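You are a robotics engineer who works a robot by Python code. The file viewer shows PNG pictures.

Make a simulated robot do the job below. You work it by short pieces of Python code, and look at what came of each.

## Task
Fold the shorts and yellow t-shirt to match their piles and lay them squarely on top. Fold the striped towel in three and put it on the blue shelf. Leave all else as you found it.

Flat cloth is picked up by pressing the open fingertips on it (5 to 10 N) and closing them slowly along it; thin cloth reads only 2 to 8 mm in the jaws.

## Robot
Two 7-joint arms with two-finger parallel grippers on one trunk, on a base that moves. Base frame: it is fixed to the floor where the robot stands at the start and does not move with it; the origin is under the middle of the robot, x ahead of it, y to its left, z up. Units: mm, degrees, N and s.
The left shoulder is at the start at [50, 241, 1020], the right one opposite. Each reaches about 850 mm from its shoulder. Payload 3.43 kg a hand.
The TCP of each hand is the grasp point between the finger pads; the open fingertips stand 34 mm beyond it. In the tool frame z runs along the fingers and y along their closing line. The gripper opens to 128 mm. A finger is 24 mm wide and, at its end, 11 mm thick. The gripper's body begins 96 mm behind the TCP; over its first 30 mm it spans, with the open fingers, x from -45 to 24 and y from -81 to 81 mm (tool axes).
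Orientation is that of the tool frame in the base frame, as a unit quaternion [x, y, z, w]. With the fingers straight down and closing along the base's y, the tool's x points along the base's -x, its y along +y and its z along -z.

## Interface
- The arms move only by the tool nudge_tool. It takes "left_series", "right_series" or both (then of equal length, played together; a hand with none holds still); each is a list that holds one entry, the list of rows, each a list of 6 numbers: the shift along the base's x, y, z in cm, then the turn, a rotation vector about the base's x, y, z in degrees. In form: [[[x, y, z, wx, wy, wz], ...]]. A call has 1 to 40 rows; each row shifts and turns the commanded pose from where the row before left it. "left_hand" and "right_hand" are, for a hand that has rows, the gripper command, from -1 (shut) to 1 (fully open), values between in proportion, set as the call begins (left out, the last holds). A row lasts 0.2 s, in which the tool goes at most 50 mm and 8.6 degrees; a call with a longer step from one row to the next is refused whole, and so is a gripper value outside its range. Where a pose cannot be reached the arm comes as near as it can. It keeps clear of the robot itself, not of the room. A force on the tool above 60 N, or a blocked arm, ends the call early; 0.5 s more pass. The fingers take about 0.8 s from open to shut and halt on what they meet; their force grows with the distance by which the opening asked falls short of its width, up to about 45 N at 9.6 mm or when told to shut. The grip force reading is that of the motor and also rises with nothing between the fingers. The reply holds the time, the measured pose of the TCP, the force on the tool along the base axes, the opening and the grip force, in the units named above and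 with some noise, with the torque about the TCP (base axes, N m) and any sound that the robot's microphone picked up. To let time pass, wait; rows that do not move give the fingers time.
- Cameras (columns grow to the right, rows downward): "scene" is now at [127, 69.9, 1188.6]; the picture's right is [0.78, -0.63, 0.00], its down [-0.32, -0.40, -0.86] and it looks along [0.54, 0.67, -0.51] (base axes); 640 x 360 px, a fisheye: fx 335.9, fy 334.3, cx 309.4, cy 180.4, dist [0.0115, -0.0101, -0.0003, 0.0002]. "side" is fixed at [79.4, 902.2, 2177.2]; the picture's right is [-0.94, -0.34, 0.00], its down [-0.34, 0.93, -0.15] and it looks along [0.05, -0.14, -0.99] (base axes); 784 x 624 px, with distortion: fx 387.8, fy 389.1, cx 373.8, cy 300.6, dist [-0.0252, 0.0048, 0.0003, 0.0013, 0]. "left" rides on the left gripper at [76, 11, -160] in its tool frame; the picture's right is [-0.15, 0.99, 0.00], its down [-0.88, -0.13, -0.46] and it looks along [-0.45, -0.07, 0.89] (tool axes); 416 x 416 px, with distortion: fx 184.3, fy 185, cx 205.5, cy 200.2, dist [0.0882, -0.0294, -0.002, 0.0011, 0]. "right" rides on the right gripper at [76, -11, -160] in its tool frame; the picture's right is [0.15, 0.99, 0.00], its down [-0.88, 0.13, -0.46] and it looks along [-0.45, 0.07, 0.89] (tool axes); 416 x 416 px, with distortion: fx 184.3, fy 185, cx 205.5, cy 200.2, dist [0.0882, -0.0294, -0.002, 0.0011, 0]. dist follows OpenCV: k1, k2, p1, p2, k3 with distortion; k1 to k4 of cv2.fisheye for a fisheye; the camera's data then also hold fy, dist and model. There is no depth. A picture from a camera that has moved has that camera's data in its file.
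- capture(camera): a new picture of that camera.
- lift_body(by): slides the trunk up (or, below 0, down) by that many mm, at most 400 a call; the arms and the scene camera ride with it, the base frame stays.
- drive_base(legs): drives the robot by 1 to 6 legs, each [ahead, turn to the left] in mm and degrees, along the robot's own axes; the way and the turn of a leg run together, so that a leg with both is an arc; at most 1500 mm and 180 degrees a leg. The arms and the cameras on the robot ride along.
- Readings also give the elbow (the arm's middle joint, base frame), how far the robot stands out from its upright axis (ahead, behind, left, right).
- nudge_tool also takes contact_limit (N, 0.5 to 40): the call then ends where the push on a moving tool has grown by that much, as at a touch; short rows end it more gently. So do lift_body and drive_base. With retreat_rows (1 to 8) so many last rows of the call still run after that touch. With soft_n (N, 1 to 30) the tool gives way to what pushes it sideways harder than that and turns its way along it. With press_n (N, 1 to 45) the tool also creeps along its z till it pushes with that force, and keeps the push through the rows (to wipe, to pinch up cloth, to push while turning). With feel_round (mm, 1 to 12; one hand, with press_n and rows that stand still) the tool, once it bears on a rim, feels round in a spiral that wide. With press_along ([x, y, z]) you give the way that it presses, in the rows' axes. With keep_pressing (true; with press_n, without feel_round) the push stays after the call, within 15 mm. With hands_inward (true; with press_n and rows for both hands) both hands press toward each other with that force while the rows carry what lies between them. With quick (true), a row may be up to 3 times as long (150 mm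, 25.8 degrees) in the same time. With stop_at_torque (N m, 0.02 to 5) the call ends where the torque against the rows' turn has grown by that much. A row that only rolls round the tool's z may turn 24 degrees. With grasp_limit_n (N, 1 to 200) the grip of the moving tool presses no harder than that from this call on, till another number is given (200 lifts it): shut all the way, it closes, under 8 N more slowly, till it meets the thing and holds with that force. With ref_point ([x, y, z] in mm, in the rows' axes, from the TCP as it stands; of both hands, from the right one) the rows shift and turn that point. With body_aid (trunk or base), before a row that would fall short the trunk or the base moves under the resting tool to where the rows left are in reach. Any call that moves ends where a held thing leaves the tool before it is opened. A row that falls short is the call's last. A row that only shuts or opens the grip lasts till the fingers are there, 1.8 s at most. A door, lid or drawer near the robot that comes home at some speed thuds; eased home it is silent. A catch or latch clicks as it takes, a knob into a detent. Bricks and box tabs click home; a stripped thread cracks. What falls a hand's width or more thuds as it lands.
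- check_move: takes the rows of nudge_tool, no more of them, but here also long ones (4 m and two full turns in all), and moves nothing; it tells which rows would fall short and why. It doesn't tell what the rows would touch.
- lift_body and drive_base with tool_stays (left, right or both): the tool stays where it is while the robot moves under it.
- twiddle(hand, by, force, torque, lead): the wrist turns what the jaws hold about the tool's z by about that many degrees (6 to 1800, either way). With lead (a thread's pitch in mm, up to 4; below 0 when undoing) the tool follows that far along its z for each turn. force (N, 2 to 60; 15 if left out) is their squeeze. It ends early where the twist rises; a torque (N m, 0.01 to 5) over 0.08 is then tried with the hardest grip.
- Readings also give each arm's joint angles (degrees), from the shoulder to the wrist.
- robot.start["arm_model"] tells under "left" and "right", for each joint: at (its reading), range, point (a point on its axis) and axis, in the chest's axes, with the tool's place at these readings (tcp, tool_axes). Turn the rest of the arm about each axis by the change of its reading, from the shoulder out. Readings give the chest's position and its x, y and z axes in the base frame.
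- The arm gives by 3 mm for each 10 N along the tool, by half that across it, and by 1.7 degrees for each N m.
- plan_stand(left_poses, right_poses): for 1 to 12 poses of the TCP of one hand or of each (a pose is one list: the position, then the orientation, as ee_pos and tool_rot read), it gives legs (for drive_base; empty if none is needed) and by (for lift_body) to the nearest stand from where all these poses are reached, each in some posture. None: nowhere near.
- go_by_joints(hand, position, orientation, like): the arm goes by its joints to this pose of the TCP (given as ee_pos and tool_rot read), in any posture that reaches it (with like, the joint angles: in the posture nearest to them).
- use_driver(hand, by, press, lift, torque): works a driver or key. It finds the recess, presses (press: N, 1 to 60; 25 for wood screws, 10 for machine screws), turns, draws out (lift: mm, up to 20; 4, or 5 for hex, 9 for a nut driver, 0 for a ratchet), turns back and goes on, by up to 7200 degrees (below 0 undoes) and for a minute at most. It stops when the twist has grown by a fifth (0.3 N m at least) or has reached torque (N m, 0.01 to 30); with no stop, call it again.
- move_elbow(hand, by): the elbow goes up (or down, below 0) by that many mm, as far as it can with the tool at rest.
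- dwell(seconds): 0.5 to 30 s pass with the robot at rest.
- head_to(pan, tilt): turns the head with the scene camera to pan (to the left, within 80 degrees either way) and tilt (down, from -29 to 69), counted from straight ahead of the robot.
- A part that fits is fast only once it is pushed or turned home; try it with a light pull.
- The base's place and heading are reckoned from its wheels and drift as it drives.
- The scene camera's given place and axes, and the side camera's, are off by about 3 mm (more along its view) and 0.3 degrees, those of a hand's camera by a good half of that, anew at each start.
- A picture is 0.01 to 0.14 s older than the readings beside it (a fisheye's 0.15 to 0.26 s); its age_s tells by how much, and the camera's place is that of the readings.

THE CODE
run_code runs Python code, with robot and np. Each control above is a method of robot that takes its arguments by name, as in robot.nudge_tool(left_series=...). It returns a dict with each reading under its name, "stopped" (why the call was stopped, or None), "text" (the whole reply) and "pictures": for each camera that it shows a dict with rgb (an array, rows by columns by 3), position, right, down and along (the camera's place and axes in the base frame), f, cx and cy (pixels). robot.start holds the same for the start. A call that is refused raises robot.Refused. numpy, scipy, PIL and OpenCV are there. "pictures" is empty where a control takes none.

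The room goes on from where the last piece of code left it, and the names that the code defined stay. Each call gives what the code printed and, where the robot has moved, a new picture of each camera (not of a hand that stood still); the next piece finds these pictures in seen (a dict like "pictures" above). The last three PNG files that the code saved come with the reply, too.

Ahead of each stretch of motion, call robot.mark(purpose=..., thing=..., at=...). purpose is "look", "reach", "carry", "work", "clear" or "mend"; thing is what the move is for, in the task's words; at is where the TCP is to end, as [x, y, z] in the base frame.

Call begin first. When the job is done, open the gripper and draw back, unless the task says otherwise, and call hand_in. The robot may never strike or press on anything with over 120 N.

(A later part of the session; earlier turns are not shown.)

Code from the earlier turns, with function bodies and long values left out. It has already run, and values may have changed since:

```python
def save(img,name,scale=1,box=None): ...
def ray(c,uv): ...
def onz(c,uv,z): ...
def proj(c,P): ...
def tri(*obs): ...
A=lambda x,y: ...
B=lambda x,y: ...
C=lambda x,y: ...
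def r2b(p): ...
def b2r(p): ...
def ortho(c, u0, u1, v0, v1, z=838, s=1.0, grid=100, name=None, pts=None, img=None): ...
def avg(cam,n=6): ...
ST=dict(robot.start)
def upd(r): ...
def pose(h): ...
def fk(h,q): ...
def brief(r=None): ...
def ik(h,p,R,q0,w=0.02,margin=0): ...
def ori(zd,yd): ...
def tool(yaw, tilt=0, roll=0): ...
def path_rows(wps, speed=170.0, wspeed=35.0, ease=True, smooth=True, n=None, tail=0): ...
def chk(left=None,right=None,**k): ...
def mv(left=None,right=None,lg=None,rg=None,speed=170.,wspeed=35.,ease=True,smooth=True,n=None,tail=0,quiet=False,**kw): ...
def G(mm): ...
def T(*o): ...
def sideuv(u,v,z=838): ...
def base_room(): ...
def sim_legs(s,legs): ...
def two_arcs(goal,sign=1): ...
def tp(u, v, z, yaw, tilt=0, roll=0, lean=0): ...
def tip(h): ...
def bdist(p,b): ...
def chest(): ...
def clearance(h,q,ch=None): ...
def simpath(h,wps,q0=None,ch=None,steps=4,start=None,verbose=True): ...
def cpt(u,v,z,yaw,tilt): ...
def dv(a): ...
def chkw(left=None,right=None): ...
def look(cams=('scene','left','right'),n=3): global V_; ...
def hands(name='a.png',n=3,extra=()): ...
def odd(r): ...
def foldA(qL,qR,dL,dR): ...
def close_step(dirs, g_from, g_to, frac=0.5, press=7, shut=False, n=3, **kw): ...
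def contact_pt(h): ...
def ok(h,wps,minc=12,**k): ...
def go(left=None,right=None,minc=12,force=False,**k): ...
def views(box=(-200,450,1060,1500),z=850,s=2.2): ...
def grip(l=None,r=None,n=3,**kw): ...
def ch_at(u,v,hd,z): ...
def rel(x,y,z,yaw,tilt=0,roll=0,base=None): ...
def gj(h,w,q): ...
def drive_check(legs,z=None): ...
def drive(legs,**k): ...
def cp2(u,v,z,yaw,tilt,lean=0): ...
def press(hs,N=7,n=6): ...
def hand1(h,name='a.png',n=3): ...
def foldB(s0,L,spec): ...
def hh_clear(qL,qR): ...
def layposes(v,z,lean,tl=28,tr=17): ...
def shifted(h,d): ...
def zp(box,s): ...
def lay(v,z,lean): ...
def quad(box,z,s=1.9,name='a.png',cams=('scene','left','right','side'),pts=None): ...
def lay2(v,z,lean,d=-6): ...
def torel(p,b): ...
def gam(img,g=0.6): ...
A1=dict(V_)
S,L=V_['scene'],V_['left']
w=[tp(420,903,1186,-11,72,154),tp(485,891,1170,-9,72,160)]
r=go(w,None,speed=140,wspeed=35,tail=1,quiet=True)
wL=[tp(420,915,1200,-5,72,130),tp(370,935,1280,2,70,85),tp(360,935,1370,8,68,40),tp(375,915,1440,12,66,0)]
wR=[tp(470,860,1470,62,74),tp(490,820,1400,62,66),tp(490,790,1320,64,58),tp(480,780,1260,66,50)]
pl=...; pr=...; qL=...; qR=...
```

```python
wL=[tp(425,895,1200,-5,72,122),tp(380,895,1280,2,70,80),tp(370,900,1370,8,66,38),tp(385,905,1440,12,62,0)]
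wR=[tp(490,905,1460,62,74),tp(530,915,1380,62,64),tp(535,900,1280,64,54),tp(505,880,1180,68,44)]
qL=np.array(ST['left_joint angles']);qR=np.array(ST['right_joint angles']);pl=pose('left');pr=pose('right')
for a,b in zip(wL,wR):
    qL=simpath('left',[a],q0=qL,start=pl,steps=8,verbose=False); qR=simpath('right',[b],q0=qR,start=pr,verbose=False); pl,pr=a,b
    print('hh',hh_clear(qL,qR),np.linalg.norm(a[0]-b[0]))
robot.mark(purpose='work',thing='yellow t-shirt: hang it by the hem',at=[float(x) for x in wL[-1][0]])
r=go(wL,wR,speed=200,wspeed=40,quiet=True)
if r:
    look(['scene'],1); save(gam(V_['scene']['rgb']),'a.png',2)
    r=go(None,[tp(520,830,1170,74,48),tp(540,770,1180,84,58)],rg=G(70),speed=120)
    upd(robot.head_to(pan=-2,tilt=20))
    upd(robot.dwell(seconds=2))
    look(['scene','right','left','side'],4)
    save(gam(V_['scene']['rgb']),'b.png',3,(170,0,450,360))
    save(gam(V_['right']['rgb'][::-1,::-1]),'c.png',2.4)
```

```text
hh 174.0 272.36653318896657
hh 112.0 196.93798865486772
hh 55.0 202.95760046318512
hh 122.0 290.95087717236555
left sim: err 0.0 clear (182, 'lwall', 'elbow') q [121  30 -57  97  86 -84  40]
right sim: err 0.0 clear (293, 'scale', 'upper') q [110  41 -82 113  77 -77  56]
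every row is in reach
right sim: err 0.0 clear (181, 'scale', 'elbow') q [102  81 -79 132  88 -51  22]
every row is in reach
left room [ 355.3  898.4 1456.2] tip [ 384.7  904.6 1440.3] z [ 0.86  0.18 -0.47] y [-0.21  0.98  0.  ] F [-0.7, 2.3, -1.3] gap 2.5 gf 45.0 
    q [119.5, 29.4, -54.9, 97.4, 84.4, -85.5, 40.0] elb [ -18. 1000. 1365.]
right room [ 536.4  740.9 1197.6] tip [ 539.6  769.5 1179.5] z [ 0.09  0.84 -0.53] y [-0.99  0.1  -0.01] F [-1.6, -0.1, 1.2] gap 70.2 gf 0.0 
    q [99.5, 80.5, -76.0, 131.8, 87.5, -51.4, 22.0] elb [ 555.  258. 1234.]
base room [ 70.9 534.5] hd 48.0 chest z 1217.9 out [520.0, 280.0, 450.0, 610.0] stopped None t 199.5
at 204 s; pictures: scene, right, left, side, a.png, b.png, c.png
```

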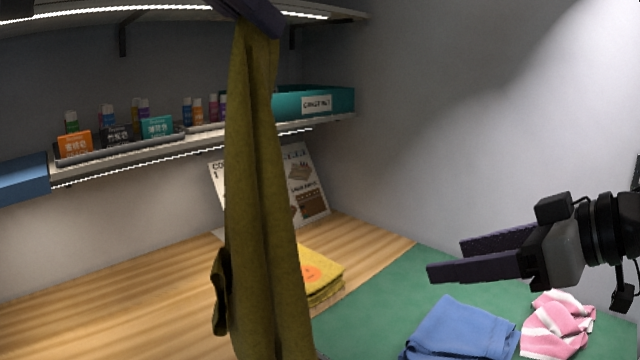

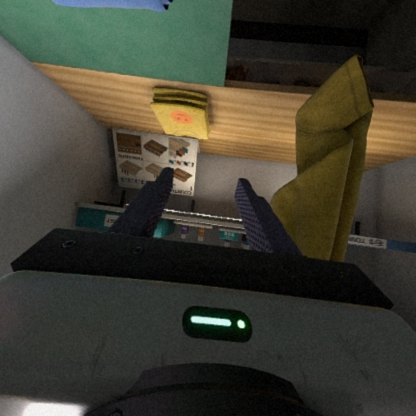

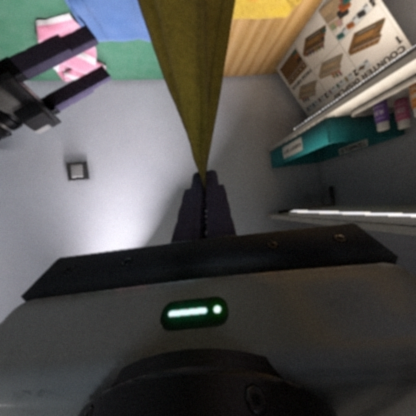

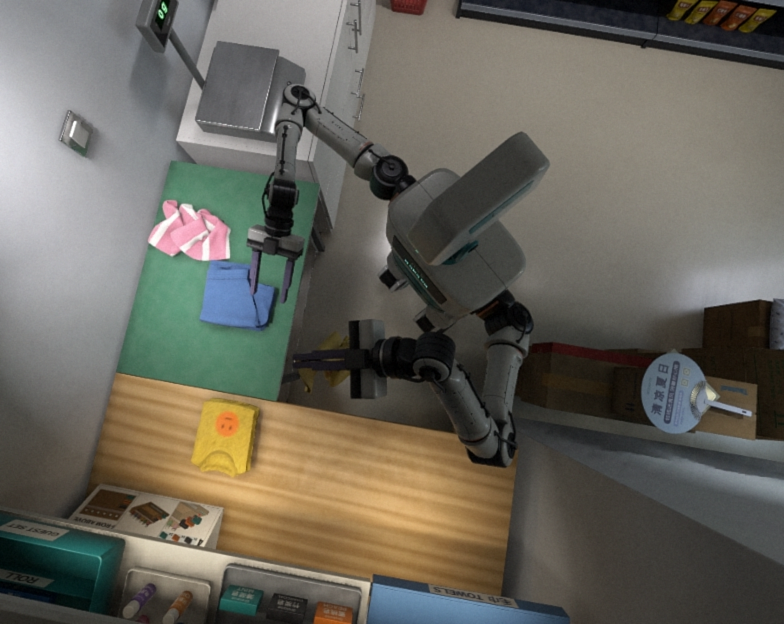

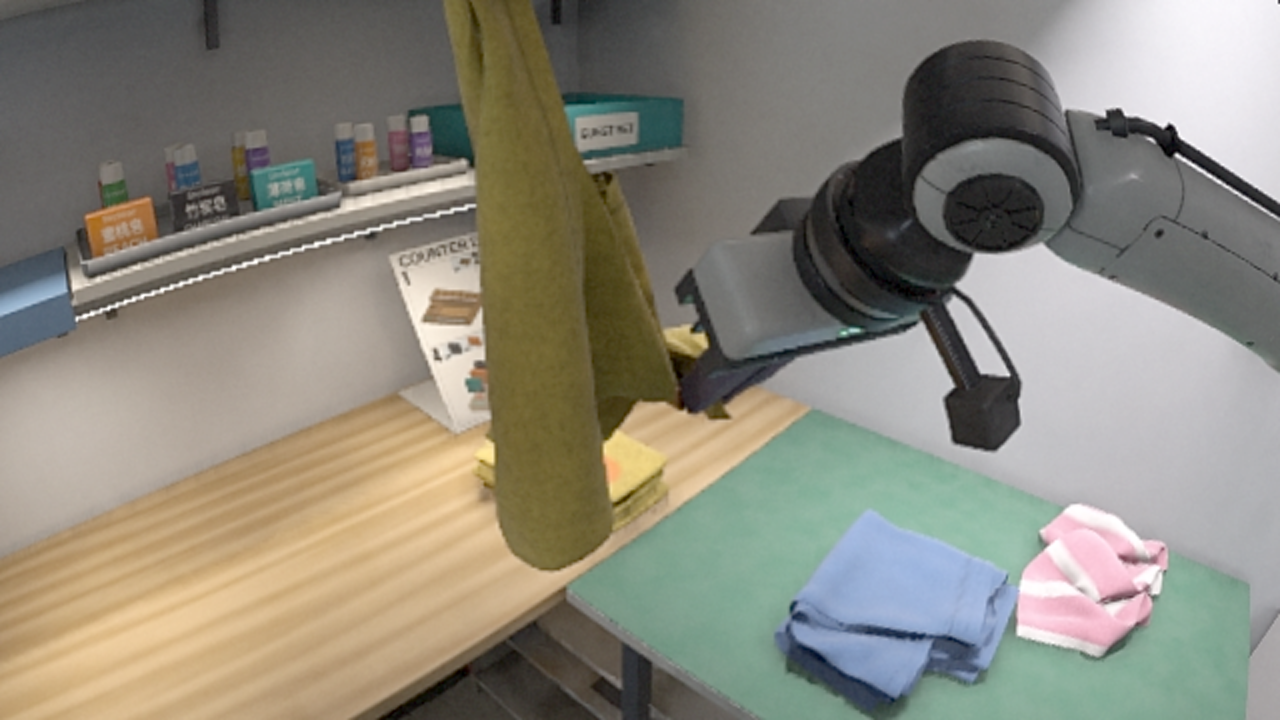

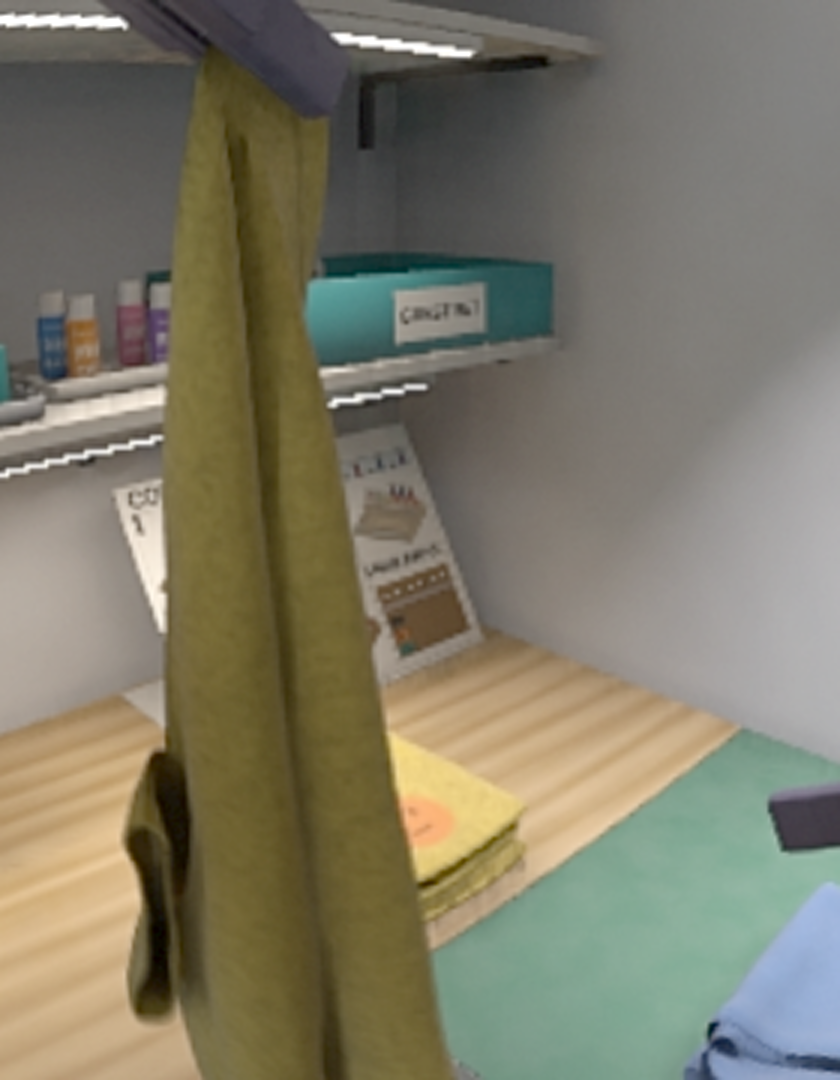

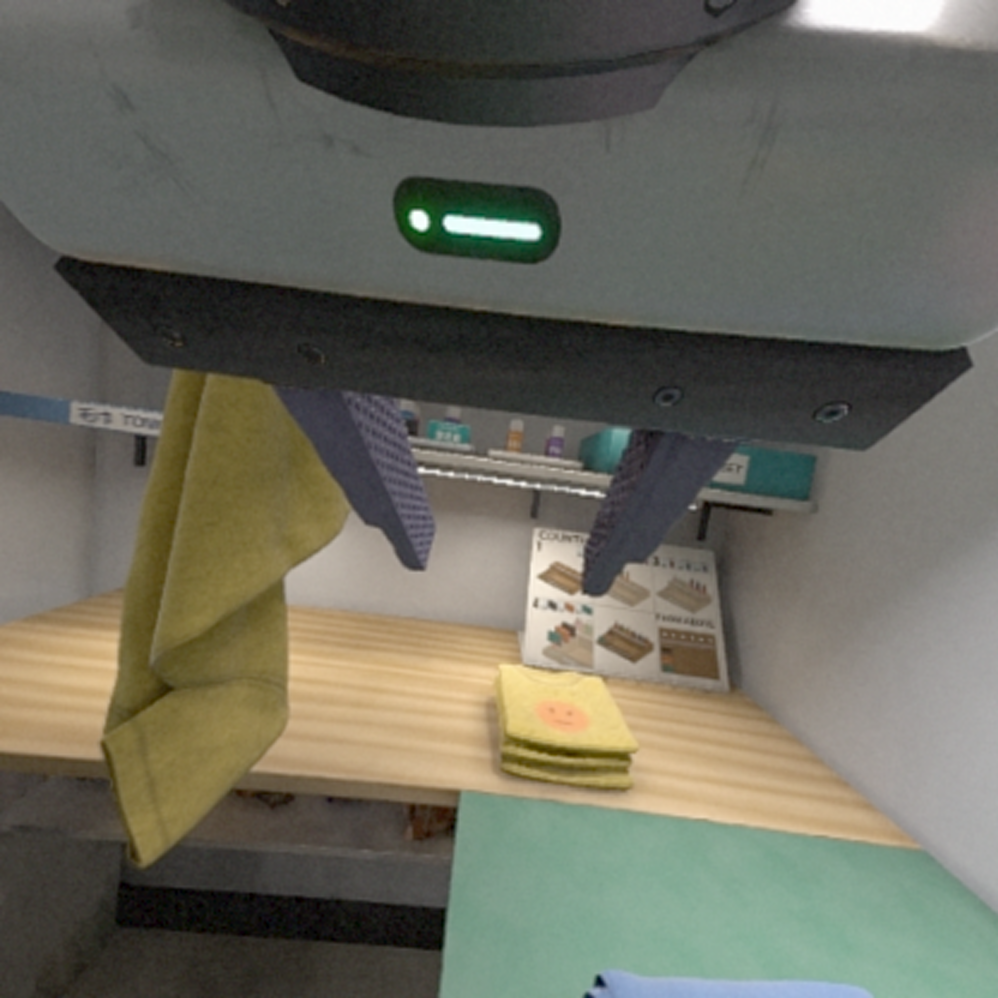

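```python
look(['scene','right','left','side'],8)
save(gam(V_['side']['rgb']),'a.png',11,(280,325,370,405))
save(gam(V_['right']['rgb'][::-1,::-1]),'b.png',5,(20,140,200,370))
S,R_=V_['scene'],V_['right']
for z in (1150,1200,1250):
    print(z,[b2r(onz(V_['side'],p,z)).round() for p in [(308,390),(302,372),(333,385),(335,335)]])
```

```text
1150 [array([ 399.,  982., 1150.]), array([ 423.,  940., 1150.]), array([ 337.,  959., 1150.]), array([ 355.,  831., 1150.])]
1200 [array([ 391.,  977., 1200.]), array([ 414.,  936., 1200.]), array([ 333.,  955., 1200.]), array([ 350.,  833., 1200.])]
1250 [array([ 384.,  971., 1250.]), array([ 406.,  933., 1250.]), array([ 328.,  950., 1250.]), array([ 344.,  835., 1250.])]
at 204 s; pictures: a.png, b.png
```

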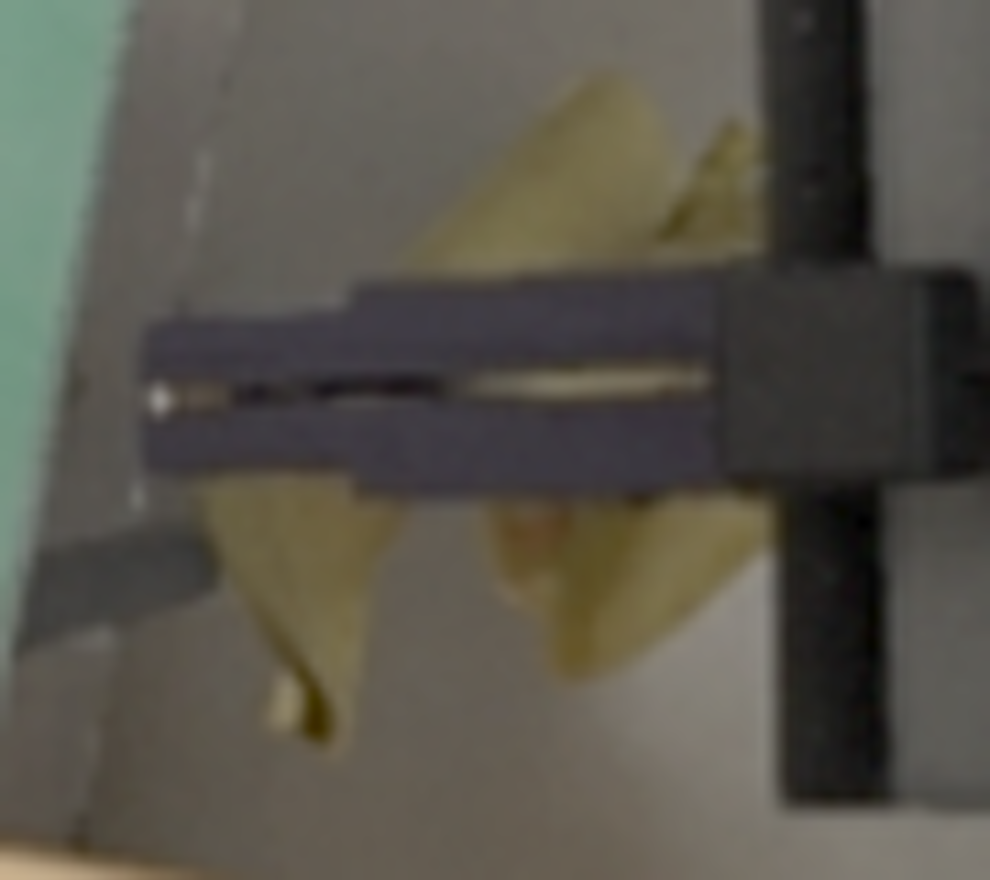

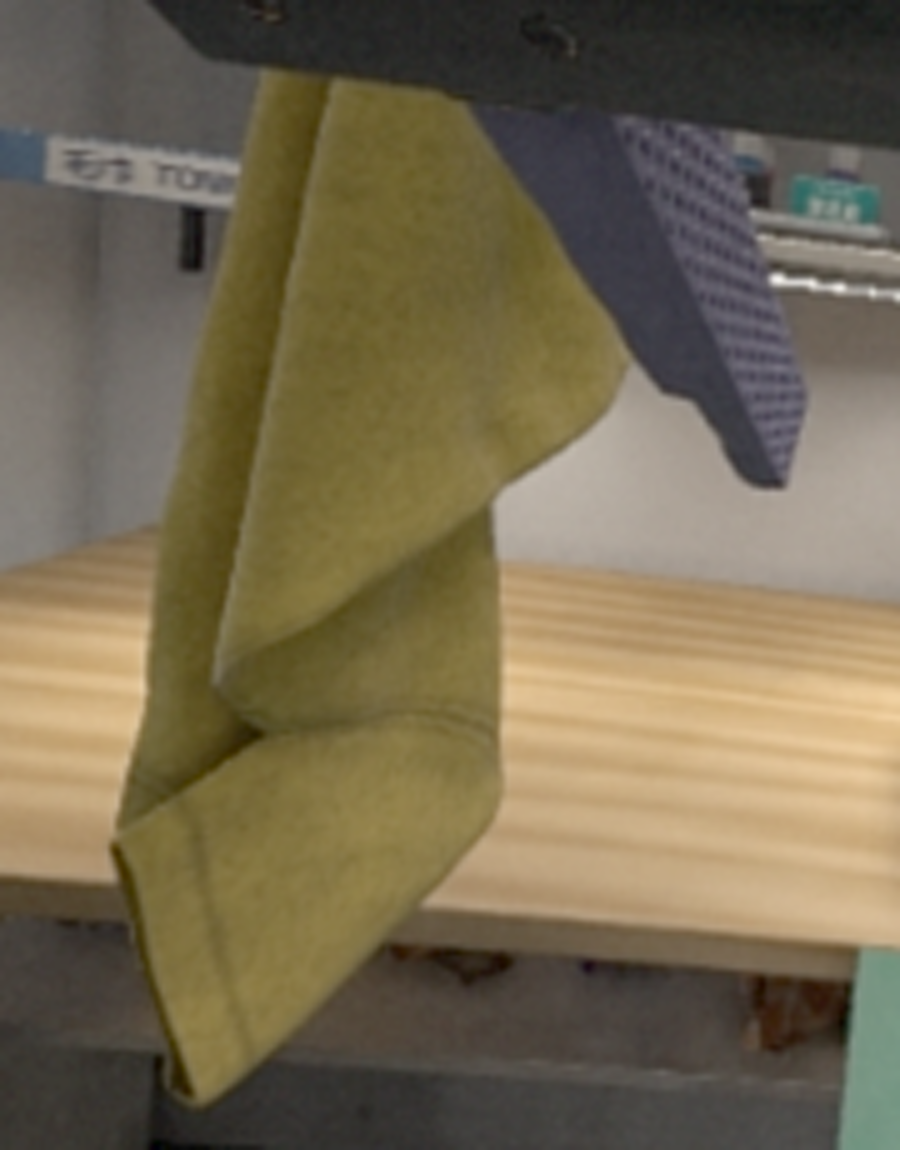

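```python
print(T((V_['right'],(270,200)),(V_['side'],(308,390))))
b=base_room()
for (x,y,z,yw,tl,rl) in [(430,70,1340,-65,38,85),(420,90,1360,-80,45,70),(400,60,1400,-88,55,45),(440,80,1320,-60,32,95)]:
    print((x,y,z,yw,tl,rl))
    w=[rel((485+x)/2,(15+y)/2,(1440+z)/2,(-36+yw)/2,(62+tl)/2,rl/2),rel(x,y,z,yw,tl,rl)]
    simpath('left',w,steps=6)
for (x,y,z,yw,tl) in [(430,-20,1080,90,105),(430,-20,1080,80,115),(420,0,1140,100,120)]:
    print('R',(x,y,z,yw,tl))
    w=[rel(450,-180,z+20,60,80),rel(x,y-100,z-30,yw,tl),rel(x,y,z,yw,tl)]
    simpath('right',w,steps=6)
```

```text
(array([ 400.,  982., 1158.]), [2.5, 2.5])
(430, 70, 1340, -65, 38, 85)
left q [113  33 -50  94 100 -92 -20] err 0.0 elb [ -29. 1016. 1337.] (258, 'lwall', 'elbow')
left q [ 108   32  -46   91  108 -104  -77] err 0.0 elb [ -19. 1023. 1314.] (258, 'lwall', 'elbow')
(420, 90, 1360, -80, 45, 70)
left q [110  36 -45  94 104 -90 -21] err 0.0 elb [ -39. 1024. 1319.] (248, 'lwall', 'elbow')
left q [ 103   34  -38   86  115 -105  -78] err 0.0 elb [ -27. 1031. 1291.] (247, 'lwall', 'elbow')
(400, 60, 1400, -88, 55, 45)
left q [109  35 -43  94 105 -86 -11] err 0.0 elb [ -36. 1025. 1315.] (250, 'lwall', 'elbow')
left q [ 101   32  -34   83  120 -100  -57] err 0.0 elb [ -13. 1029. 1288.] (251, 'lwall', 'elbow')
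(440, 80, 1320, -60, 32, 95)
left q [114  32 -51  93  99 -94 -23] err 0.0 elb [ -25. 1014. 1341.] (261, 'lwall', 'elbow')
left q [ 109   31  -49   90  106 -107  -84] err 0.0 elb [ -13. 1020. 1320.] (263, 'lwall', 'elbow')
R (430, -20, 1080, 90, 105)
right q [ 135   94 -147  124  164  -27  -88] err 4.0 elb [ 517.  204. 1197.] (151, 'scale', 'fore')
right q [ 131  105 -147  125  164  -51  -96] err 168.3 elb [ 480.  176. 1158.] (118, 'scale', 'fore')
right q [ 133   99 -147  138  164  -34  -91] err 193.1 elb [ 503.  192. 1181.] (124, 'scale', 'fore')
R (430, -20, 1080, 80, 115)
right q [ 135   94 -147  124  164  -27  -88] err 4.0 elb [ 517.  204. 1197.] (151, 'scale', 'fore')
right q [ 131  117 -147  129  164  -49  -96] err 180.6 elb [ 433.  156. 1118.] (107, 'scale', 'fore')
right q [ 131  109 -147  142  164  -31  -92] err 207.0 elb [ 466.  169. 1145.] (114, 'scale', 'fore')
R (420, 0, 1140, 100, 120)
right q [ 92  93 -94 125 161 -29 -75] err 0.0 elb [ 517.  204. 1217.] (172, 'scale', 'elbow')
right q [ 140  120 -147  130  164  -59  -82] err 216.0 elb [ 436.  167. 1096.] (111, 'scale', 'fore')
right q [ 140  112 -147  142  164  -42  -80] err 245.6 elb [ 463.  173. 1125.] (116, 'scale', 'fore')
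at 204 s; pictures: none, as the robot has not moved
```

```python
for z in (1080,1150):
  for yw in (70,90,110,130):
    for tl in (30,45,60):
        w=[rel(460,-170,z+40,(36+yw)/2,(58+tl)/2),rel(450,0,z,yw,tl)]
        q=simpath('right',w,steps=5,verbose=False)
        cp,cR=chest(); p,R,_=fk('right',q); e=np.linalg.norm(cR@p+cp-w[-1][0])
        print(z,yw,tl,q.round().astype(int),round(e,1))
```

```text
1080 70 30 [100  36 -84 110  99 -69   5] 0.0
1080 70 45 [ 94  47 -84 119  95 -51   3] 0.0
1080 70 60 [ 87  56 -87 124  93 -31  -4] 0.0
1080 90 30 [ 98  34 -83  99 110 -73 -24] 0.0
1080 90 45 [ 91  43 -81 104 116 -60 -34] 0.0
1080 90 60 [ 82  50 -81 106 128 -48 -50] 0.0
1080 110 30 [ 96  28 -81  87 118 -82 -49] 0.0
1080 110 45 [ 89  34 -79  86 127 -76 -59] 0.0
1080 110 60 [ 82  38 -78  84 139 -72 -72] 0.0
1080 130 30 [ 96  20 -81  73 121 -94 -72] 0.0
1080 130 45 [ 90  21 -79  66 130 -94 -80] 0.0
1080 130 60 [ 84  21 -78  58 141 -97 -88] 0.0
1150 70 30 [107  34 -79 104 107 -75   4] 0.0
1150 70 45 [101  45 -79 115 103 -59   2] 0.0
1150 70 60 [ 93  55 -80 123 101 -40  -3] 0.0
1150 90 30 [104  31 -78  94 116 -80 -23] 0.0
1150 90 45 [ 97  41 -76 100 120 -67 -30] 0.0
1150 90 60 [ 88  49 -75 104 129 -55 -43] 0.0
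1150 110 30 [102  25 -77  81 121 -90 -48] 0.0
1150 110 45 [ 95  32 -75  82 129 -83 -55] 0.0
1150 110 60 [ 87  37 -73  82 140 -77 -64] 0.0
1150 130 30 [ 101   17  -77   66  124 -101  -70] 0.0
1150 130 45 [  96   19  -75   61  132 -101  -76] 0.0
1150 130 60 [  90   20  -74   56  142 -101  -81] 0.0
at 204 s; pictures: none, as the robot has not moved
```

```python
wL=[rel(450,35,1432,-62,59,18),rel(405,55,1420,-88,55,42)]
wR=[rel(495,-170,1195,58,59),rel(505,-135,1205,82,60)]
robot.mark(purpose='reach',thing='yellow t-shirt second hem corner',at=[float(x) for x in rel(450,0,1140,110,62)[0]])
r=go(wL,wR,speed=160,wspeed=32,rg=G(64))
if r:
    upd(robot.head_to(pan=2,tilt=28))
    upd(robot.dwell(seconds=1.5))
    look(['scene','right','side'],4)
    save(gam(V_['scene']['rgb']),'a.png',3,(170,0,470,360))
    save(gam(V_['right']['rgb'][::-1,::-1]),'b.png',3.5,(70,140,350,400))
    save(gam(V_['side']['rgb']),'c.png',8,(280,290,400,400))
```

```text
left sim: err 0.0 clear (256, 'lwall', 'elbow') q [ 105   29  -34   78  119 -101  -54]
right sim: err 0.0 clear (175, 'scale', 'elbow') q [ 91  59 -69  91 135 -71 -49]
every row is in reach
left room [ 279.7  889.9 1439.9] tip [ 300.8  871.9 1420.3] z [ 0.62 -0.53 -0.58] y [0.78 0.32 0.54] F [-0.5, 1.4, -0.7] gap 2.5 gf 45.5 
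    q [105.9, 29.5, -36.1, 77.5, 120.0, -100.6, -54.8] elb [  -5. 1021. 1309.]
right room [ 527.7  796.9 1221.3] tip [ 508.7  819.4 1204.3] z [-0.56  0.66 -0.5 ] y [-0.76 -0.65  0.  ] F [-0.1, -0.1, -0.8] gap 64.4 gf 0.1 
    q [92.6, 59.0, -71.4, 90.6, 136.7, -70.1, -49.6] elb [ 592.  368. 1232.]
base room [ 70.9 534.5] hd 48.0 chest z 1217.6 out [560.0, 280.0, 460.0, 560.0] stopped None t 207.1
at 210 s; pictures: scene, right, left, side, a.png, b.png, c.png
```

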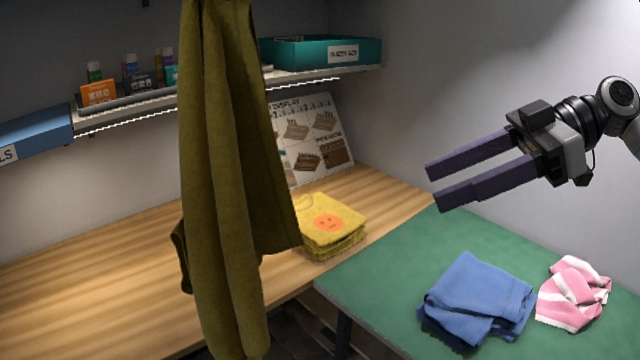

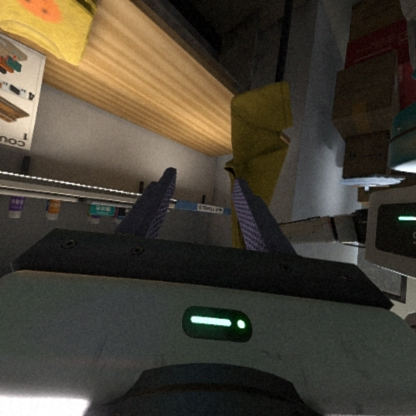

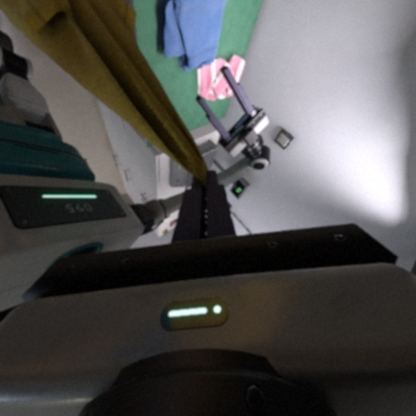

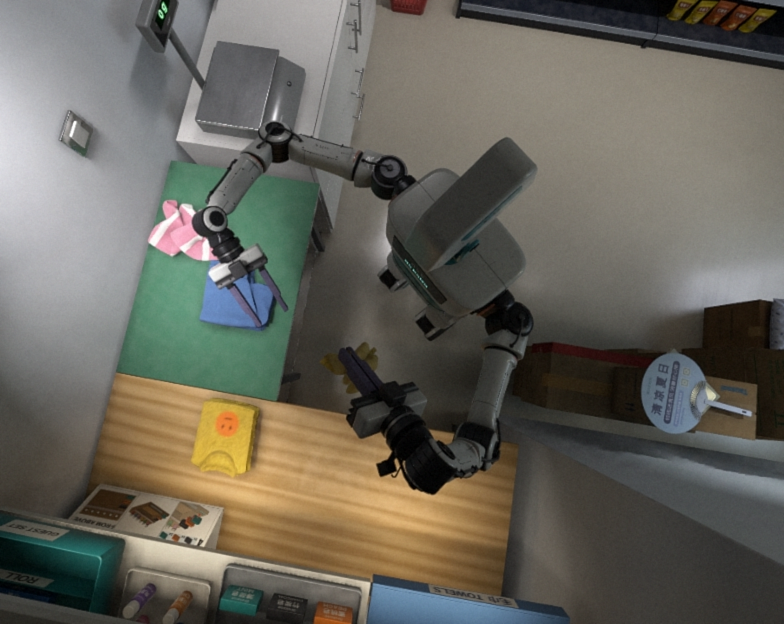

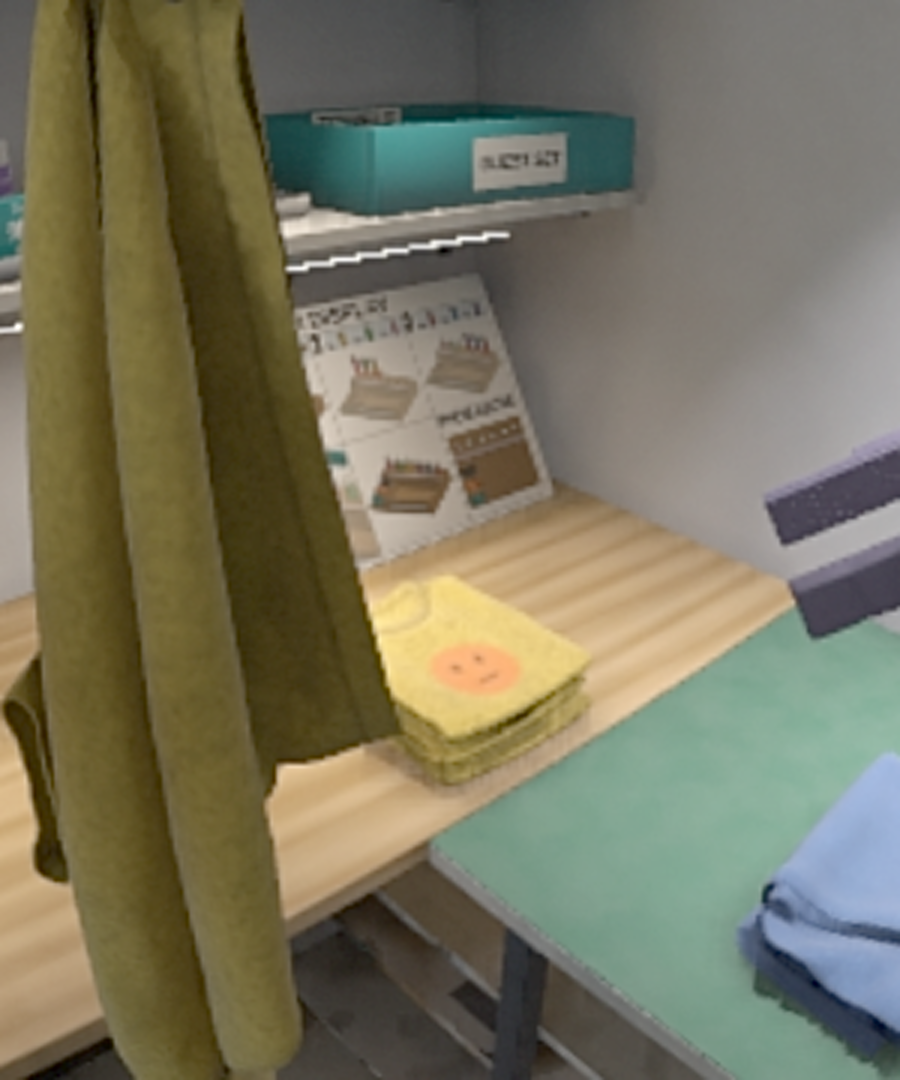

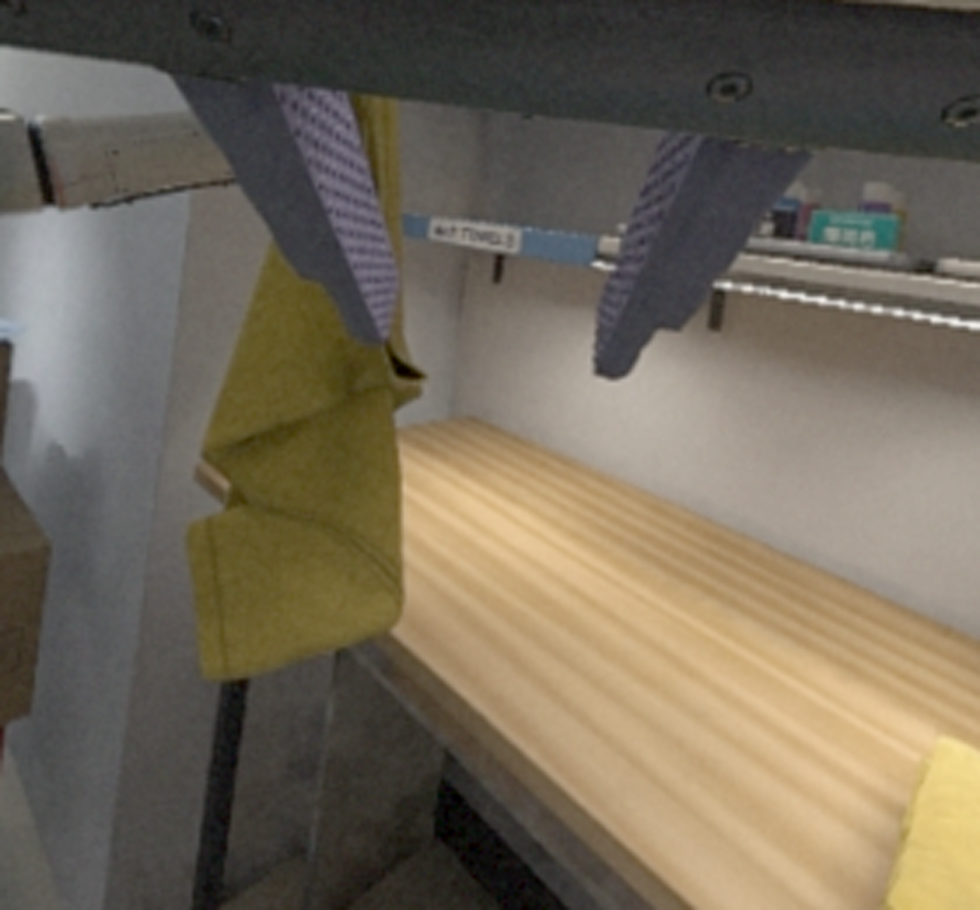

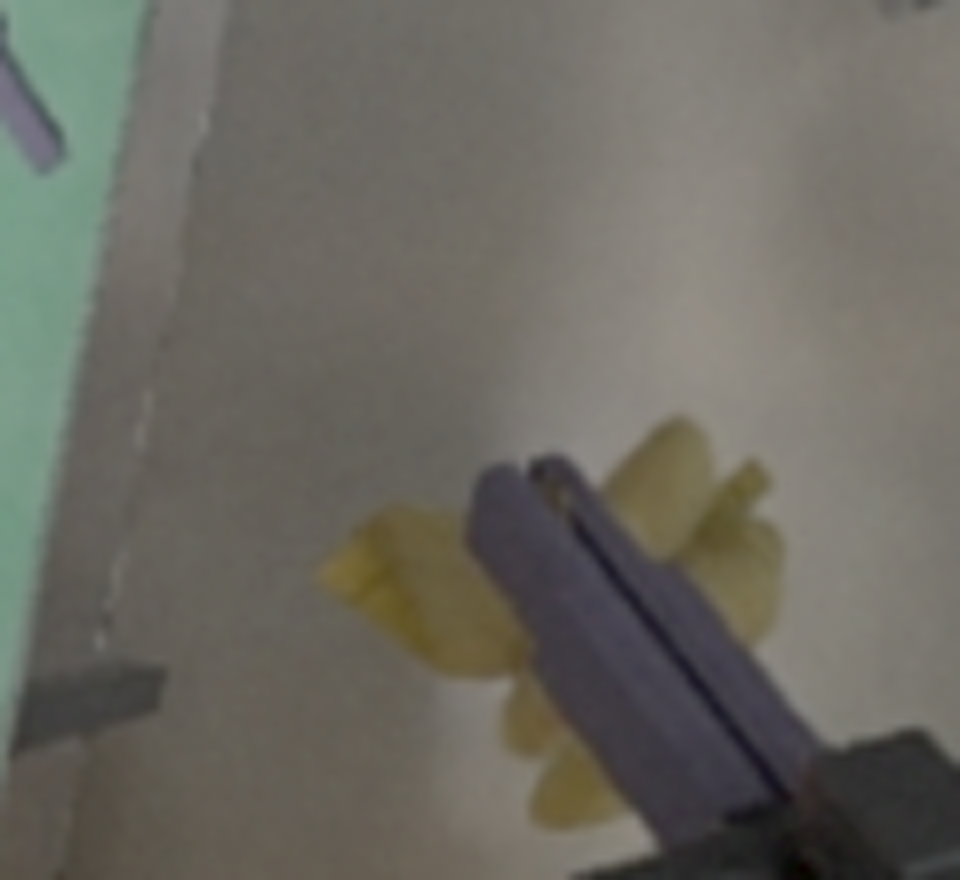

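```python
S,R_,D=V_['scene'],V_['right'],V_['side']
def fl(x,y,s,o): return (415.5-(o[0]+x/s),415.5-(o[1]+y/s))
c1=T((S,(302.9,243.9)),(D,(319.4,361.6)),(R_,fl(425,378,3.5,(70,140)))); print(c1)
print(T((S,(302.9,243.9)),(R_,fl(425,378,3.5,(70,140)))), T((S,(302.9,243.9)),(D,(319.4,361.6))))
look(['scene','right','side'],8)
save(gam(V_['scene']['rgb'],0.5),'a.png',8,(235,160,335,280))
save(gam(V_['right']['rgb'][::-1,::-1],0.5),'b.png',12,(150,200,220,280))
save(gam(V_['side']['rgb'],0.5),'c.png',20,(310,340,355,385))
```

```text
(array([ 380.,  906., 1141.]), [7.4, 4.4, 5.3])
(array([ 376.,  907., 1141.]), [5.7, 5.7]) (array([ 383.,  908., 1130.]), [3.5, 3.5])
at 210 s; pictures: a.png, b.png, c.png
```

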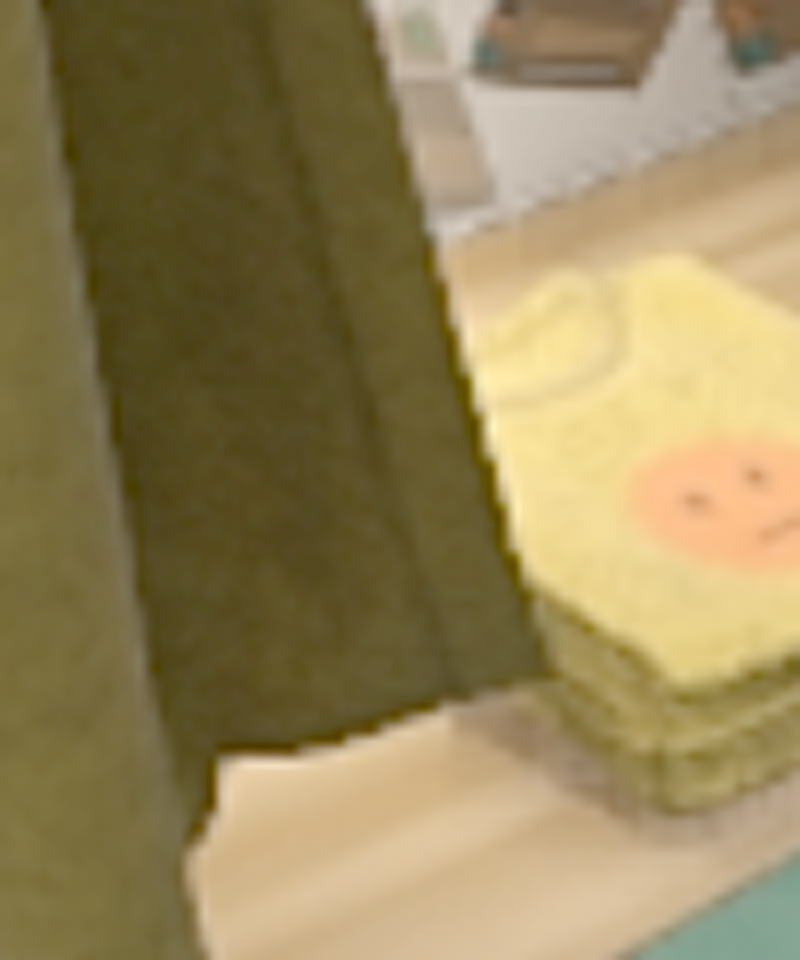

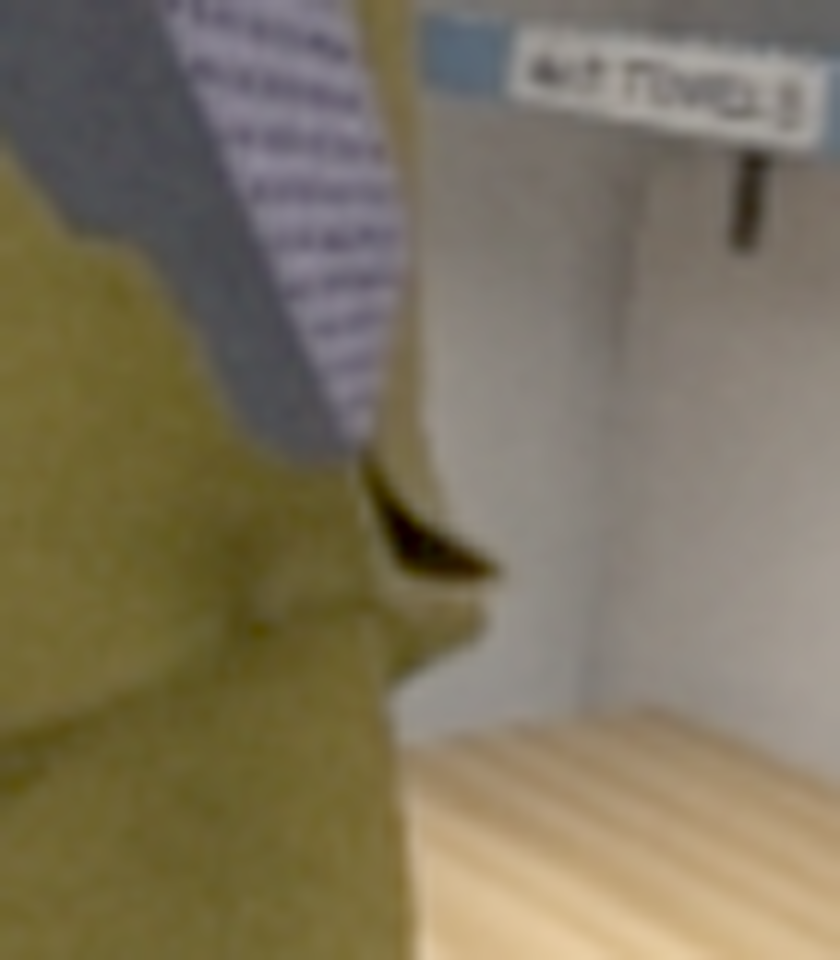

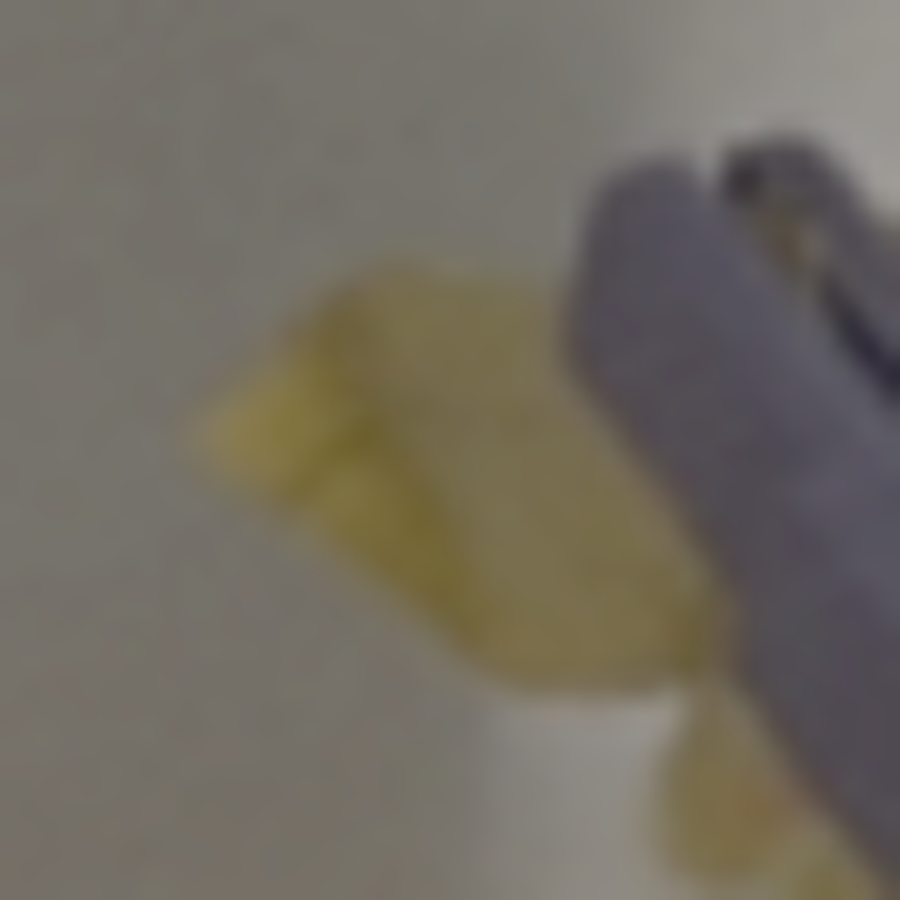

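```python
tgt=np.array([352,910,1138.]); Rg=tp(0,0,0,150,70,-38)[1]; zd=b2r(Rg.as_matrix()[:,2]); print(zd)
pre=tgt-zd*75
w=[tp(470,845,1185,140,65,-19),tp(*pre,150,70,-38)]
simpath('right',w+[tp(*tgt,150,70,-38)])
r=go(None,w,speed=170,wspeed=35,tail=1)
if r:
    look(['scene','right','side'],4)
    save(gam(V_['scene']['rgb'],0.5),'a.png',5,(235,160,415,300))
    save(gam(V_['right']['rgb'][::-1,::-1],0.5),'b.png',6,(130,160,290,320))
    save(gam(V_['side']['rgb'],0.5),'c.png',12,(280,320,360,390))
```

```text
[-0.81379768  0.46984631 -0.34202014]
right q [ 85  52 -67  86 140 -72 -78] err 0.0 elb [ 595.  409. 1206.] (193, 'scale', 'elbow')
right q [  78   41  -64   82  141  -74 -103] err 0.0 elb [ 588.  462. 1174.] (195, 'scale', 'elbow')
right q [  76   35  -67   87  136  -64 -100] err 0.0 elb [ 579.  491. 1162.] (210, 'scale', 'elbow')
right sim: err 0.0 clear (193, 'scale', 'elbow') q [  78   41  -63   82  140  -74 -103]
every row is in reach
left room [ 279.8  890.  1440. ] tip [ 301.   872.1 1420.4] z [ 0.62 -0.53 -0.58] y [0.77 0.32 0.54] F [-0.7, 1.2, -1.3] gap 2.5 gf 44.7 
    q [105.8, 29.6, -36.1, 77.8, 119.9, -100.4, -54.7] elb [  -5. 1021. 1309.]
right room [ 441.1  858.7 1175.7] tip [ 413.4  874.7 1164.1] z [-0.81  0.47 -0.34] y [-0.21 -0.79 -0.58] F [-0.6, -1.3, 1.5] gap 64.4 gf 0.1 
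    q [78.5, 41.3, -64.9, 81.7, 141.6, -73.3, -103.5] elb [ 588.  461. 1178.]
base room [ 70.9 534.5] hd 48.0 chest z 1218.7 out [600.0, 280.0, 460.0, 500.0] stopped None t 212.3
at 212 s; pictures: scene, right, side, a.png, b.png, c.png
```

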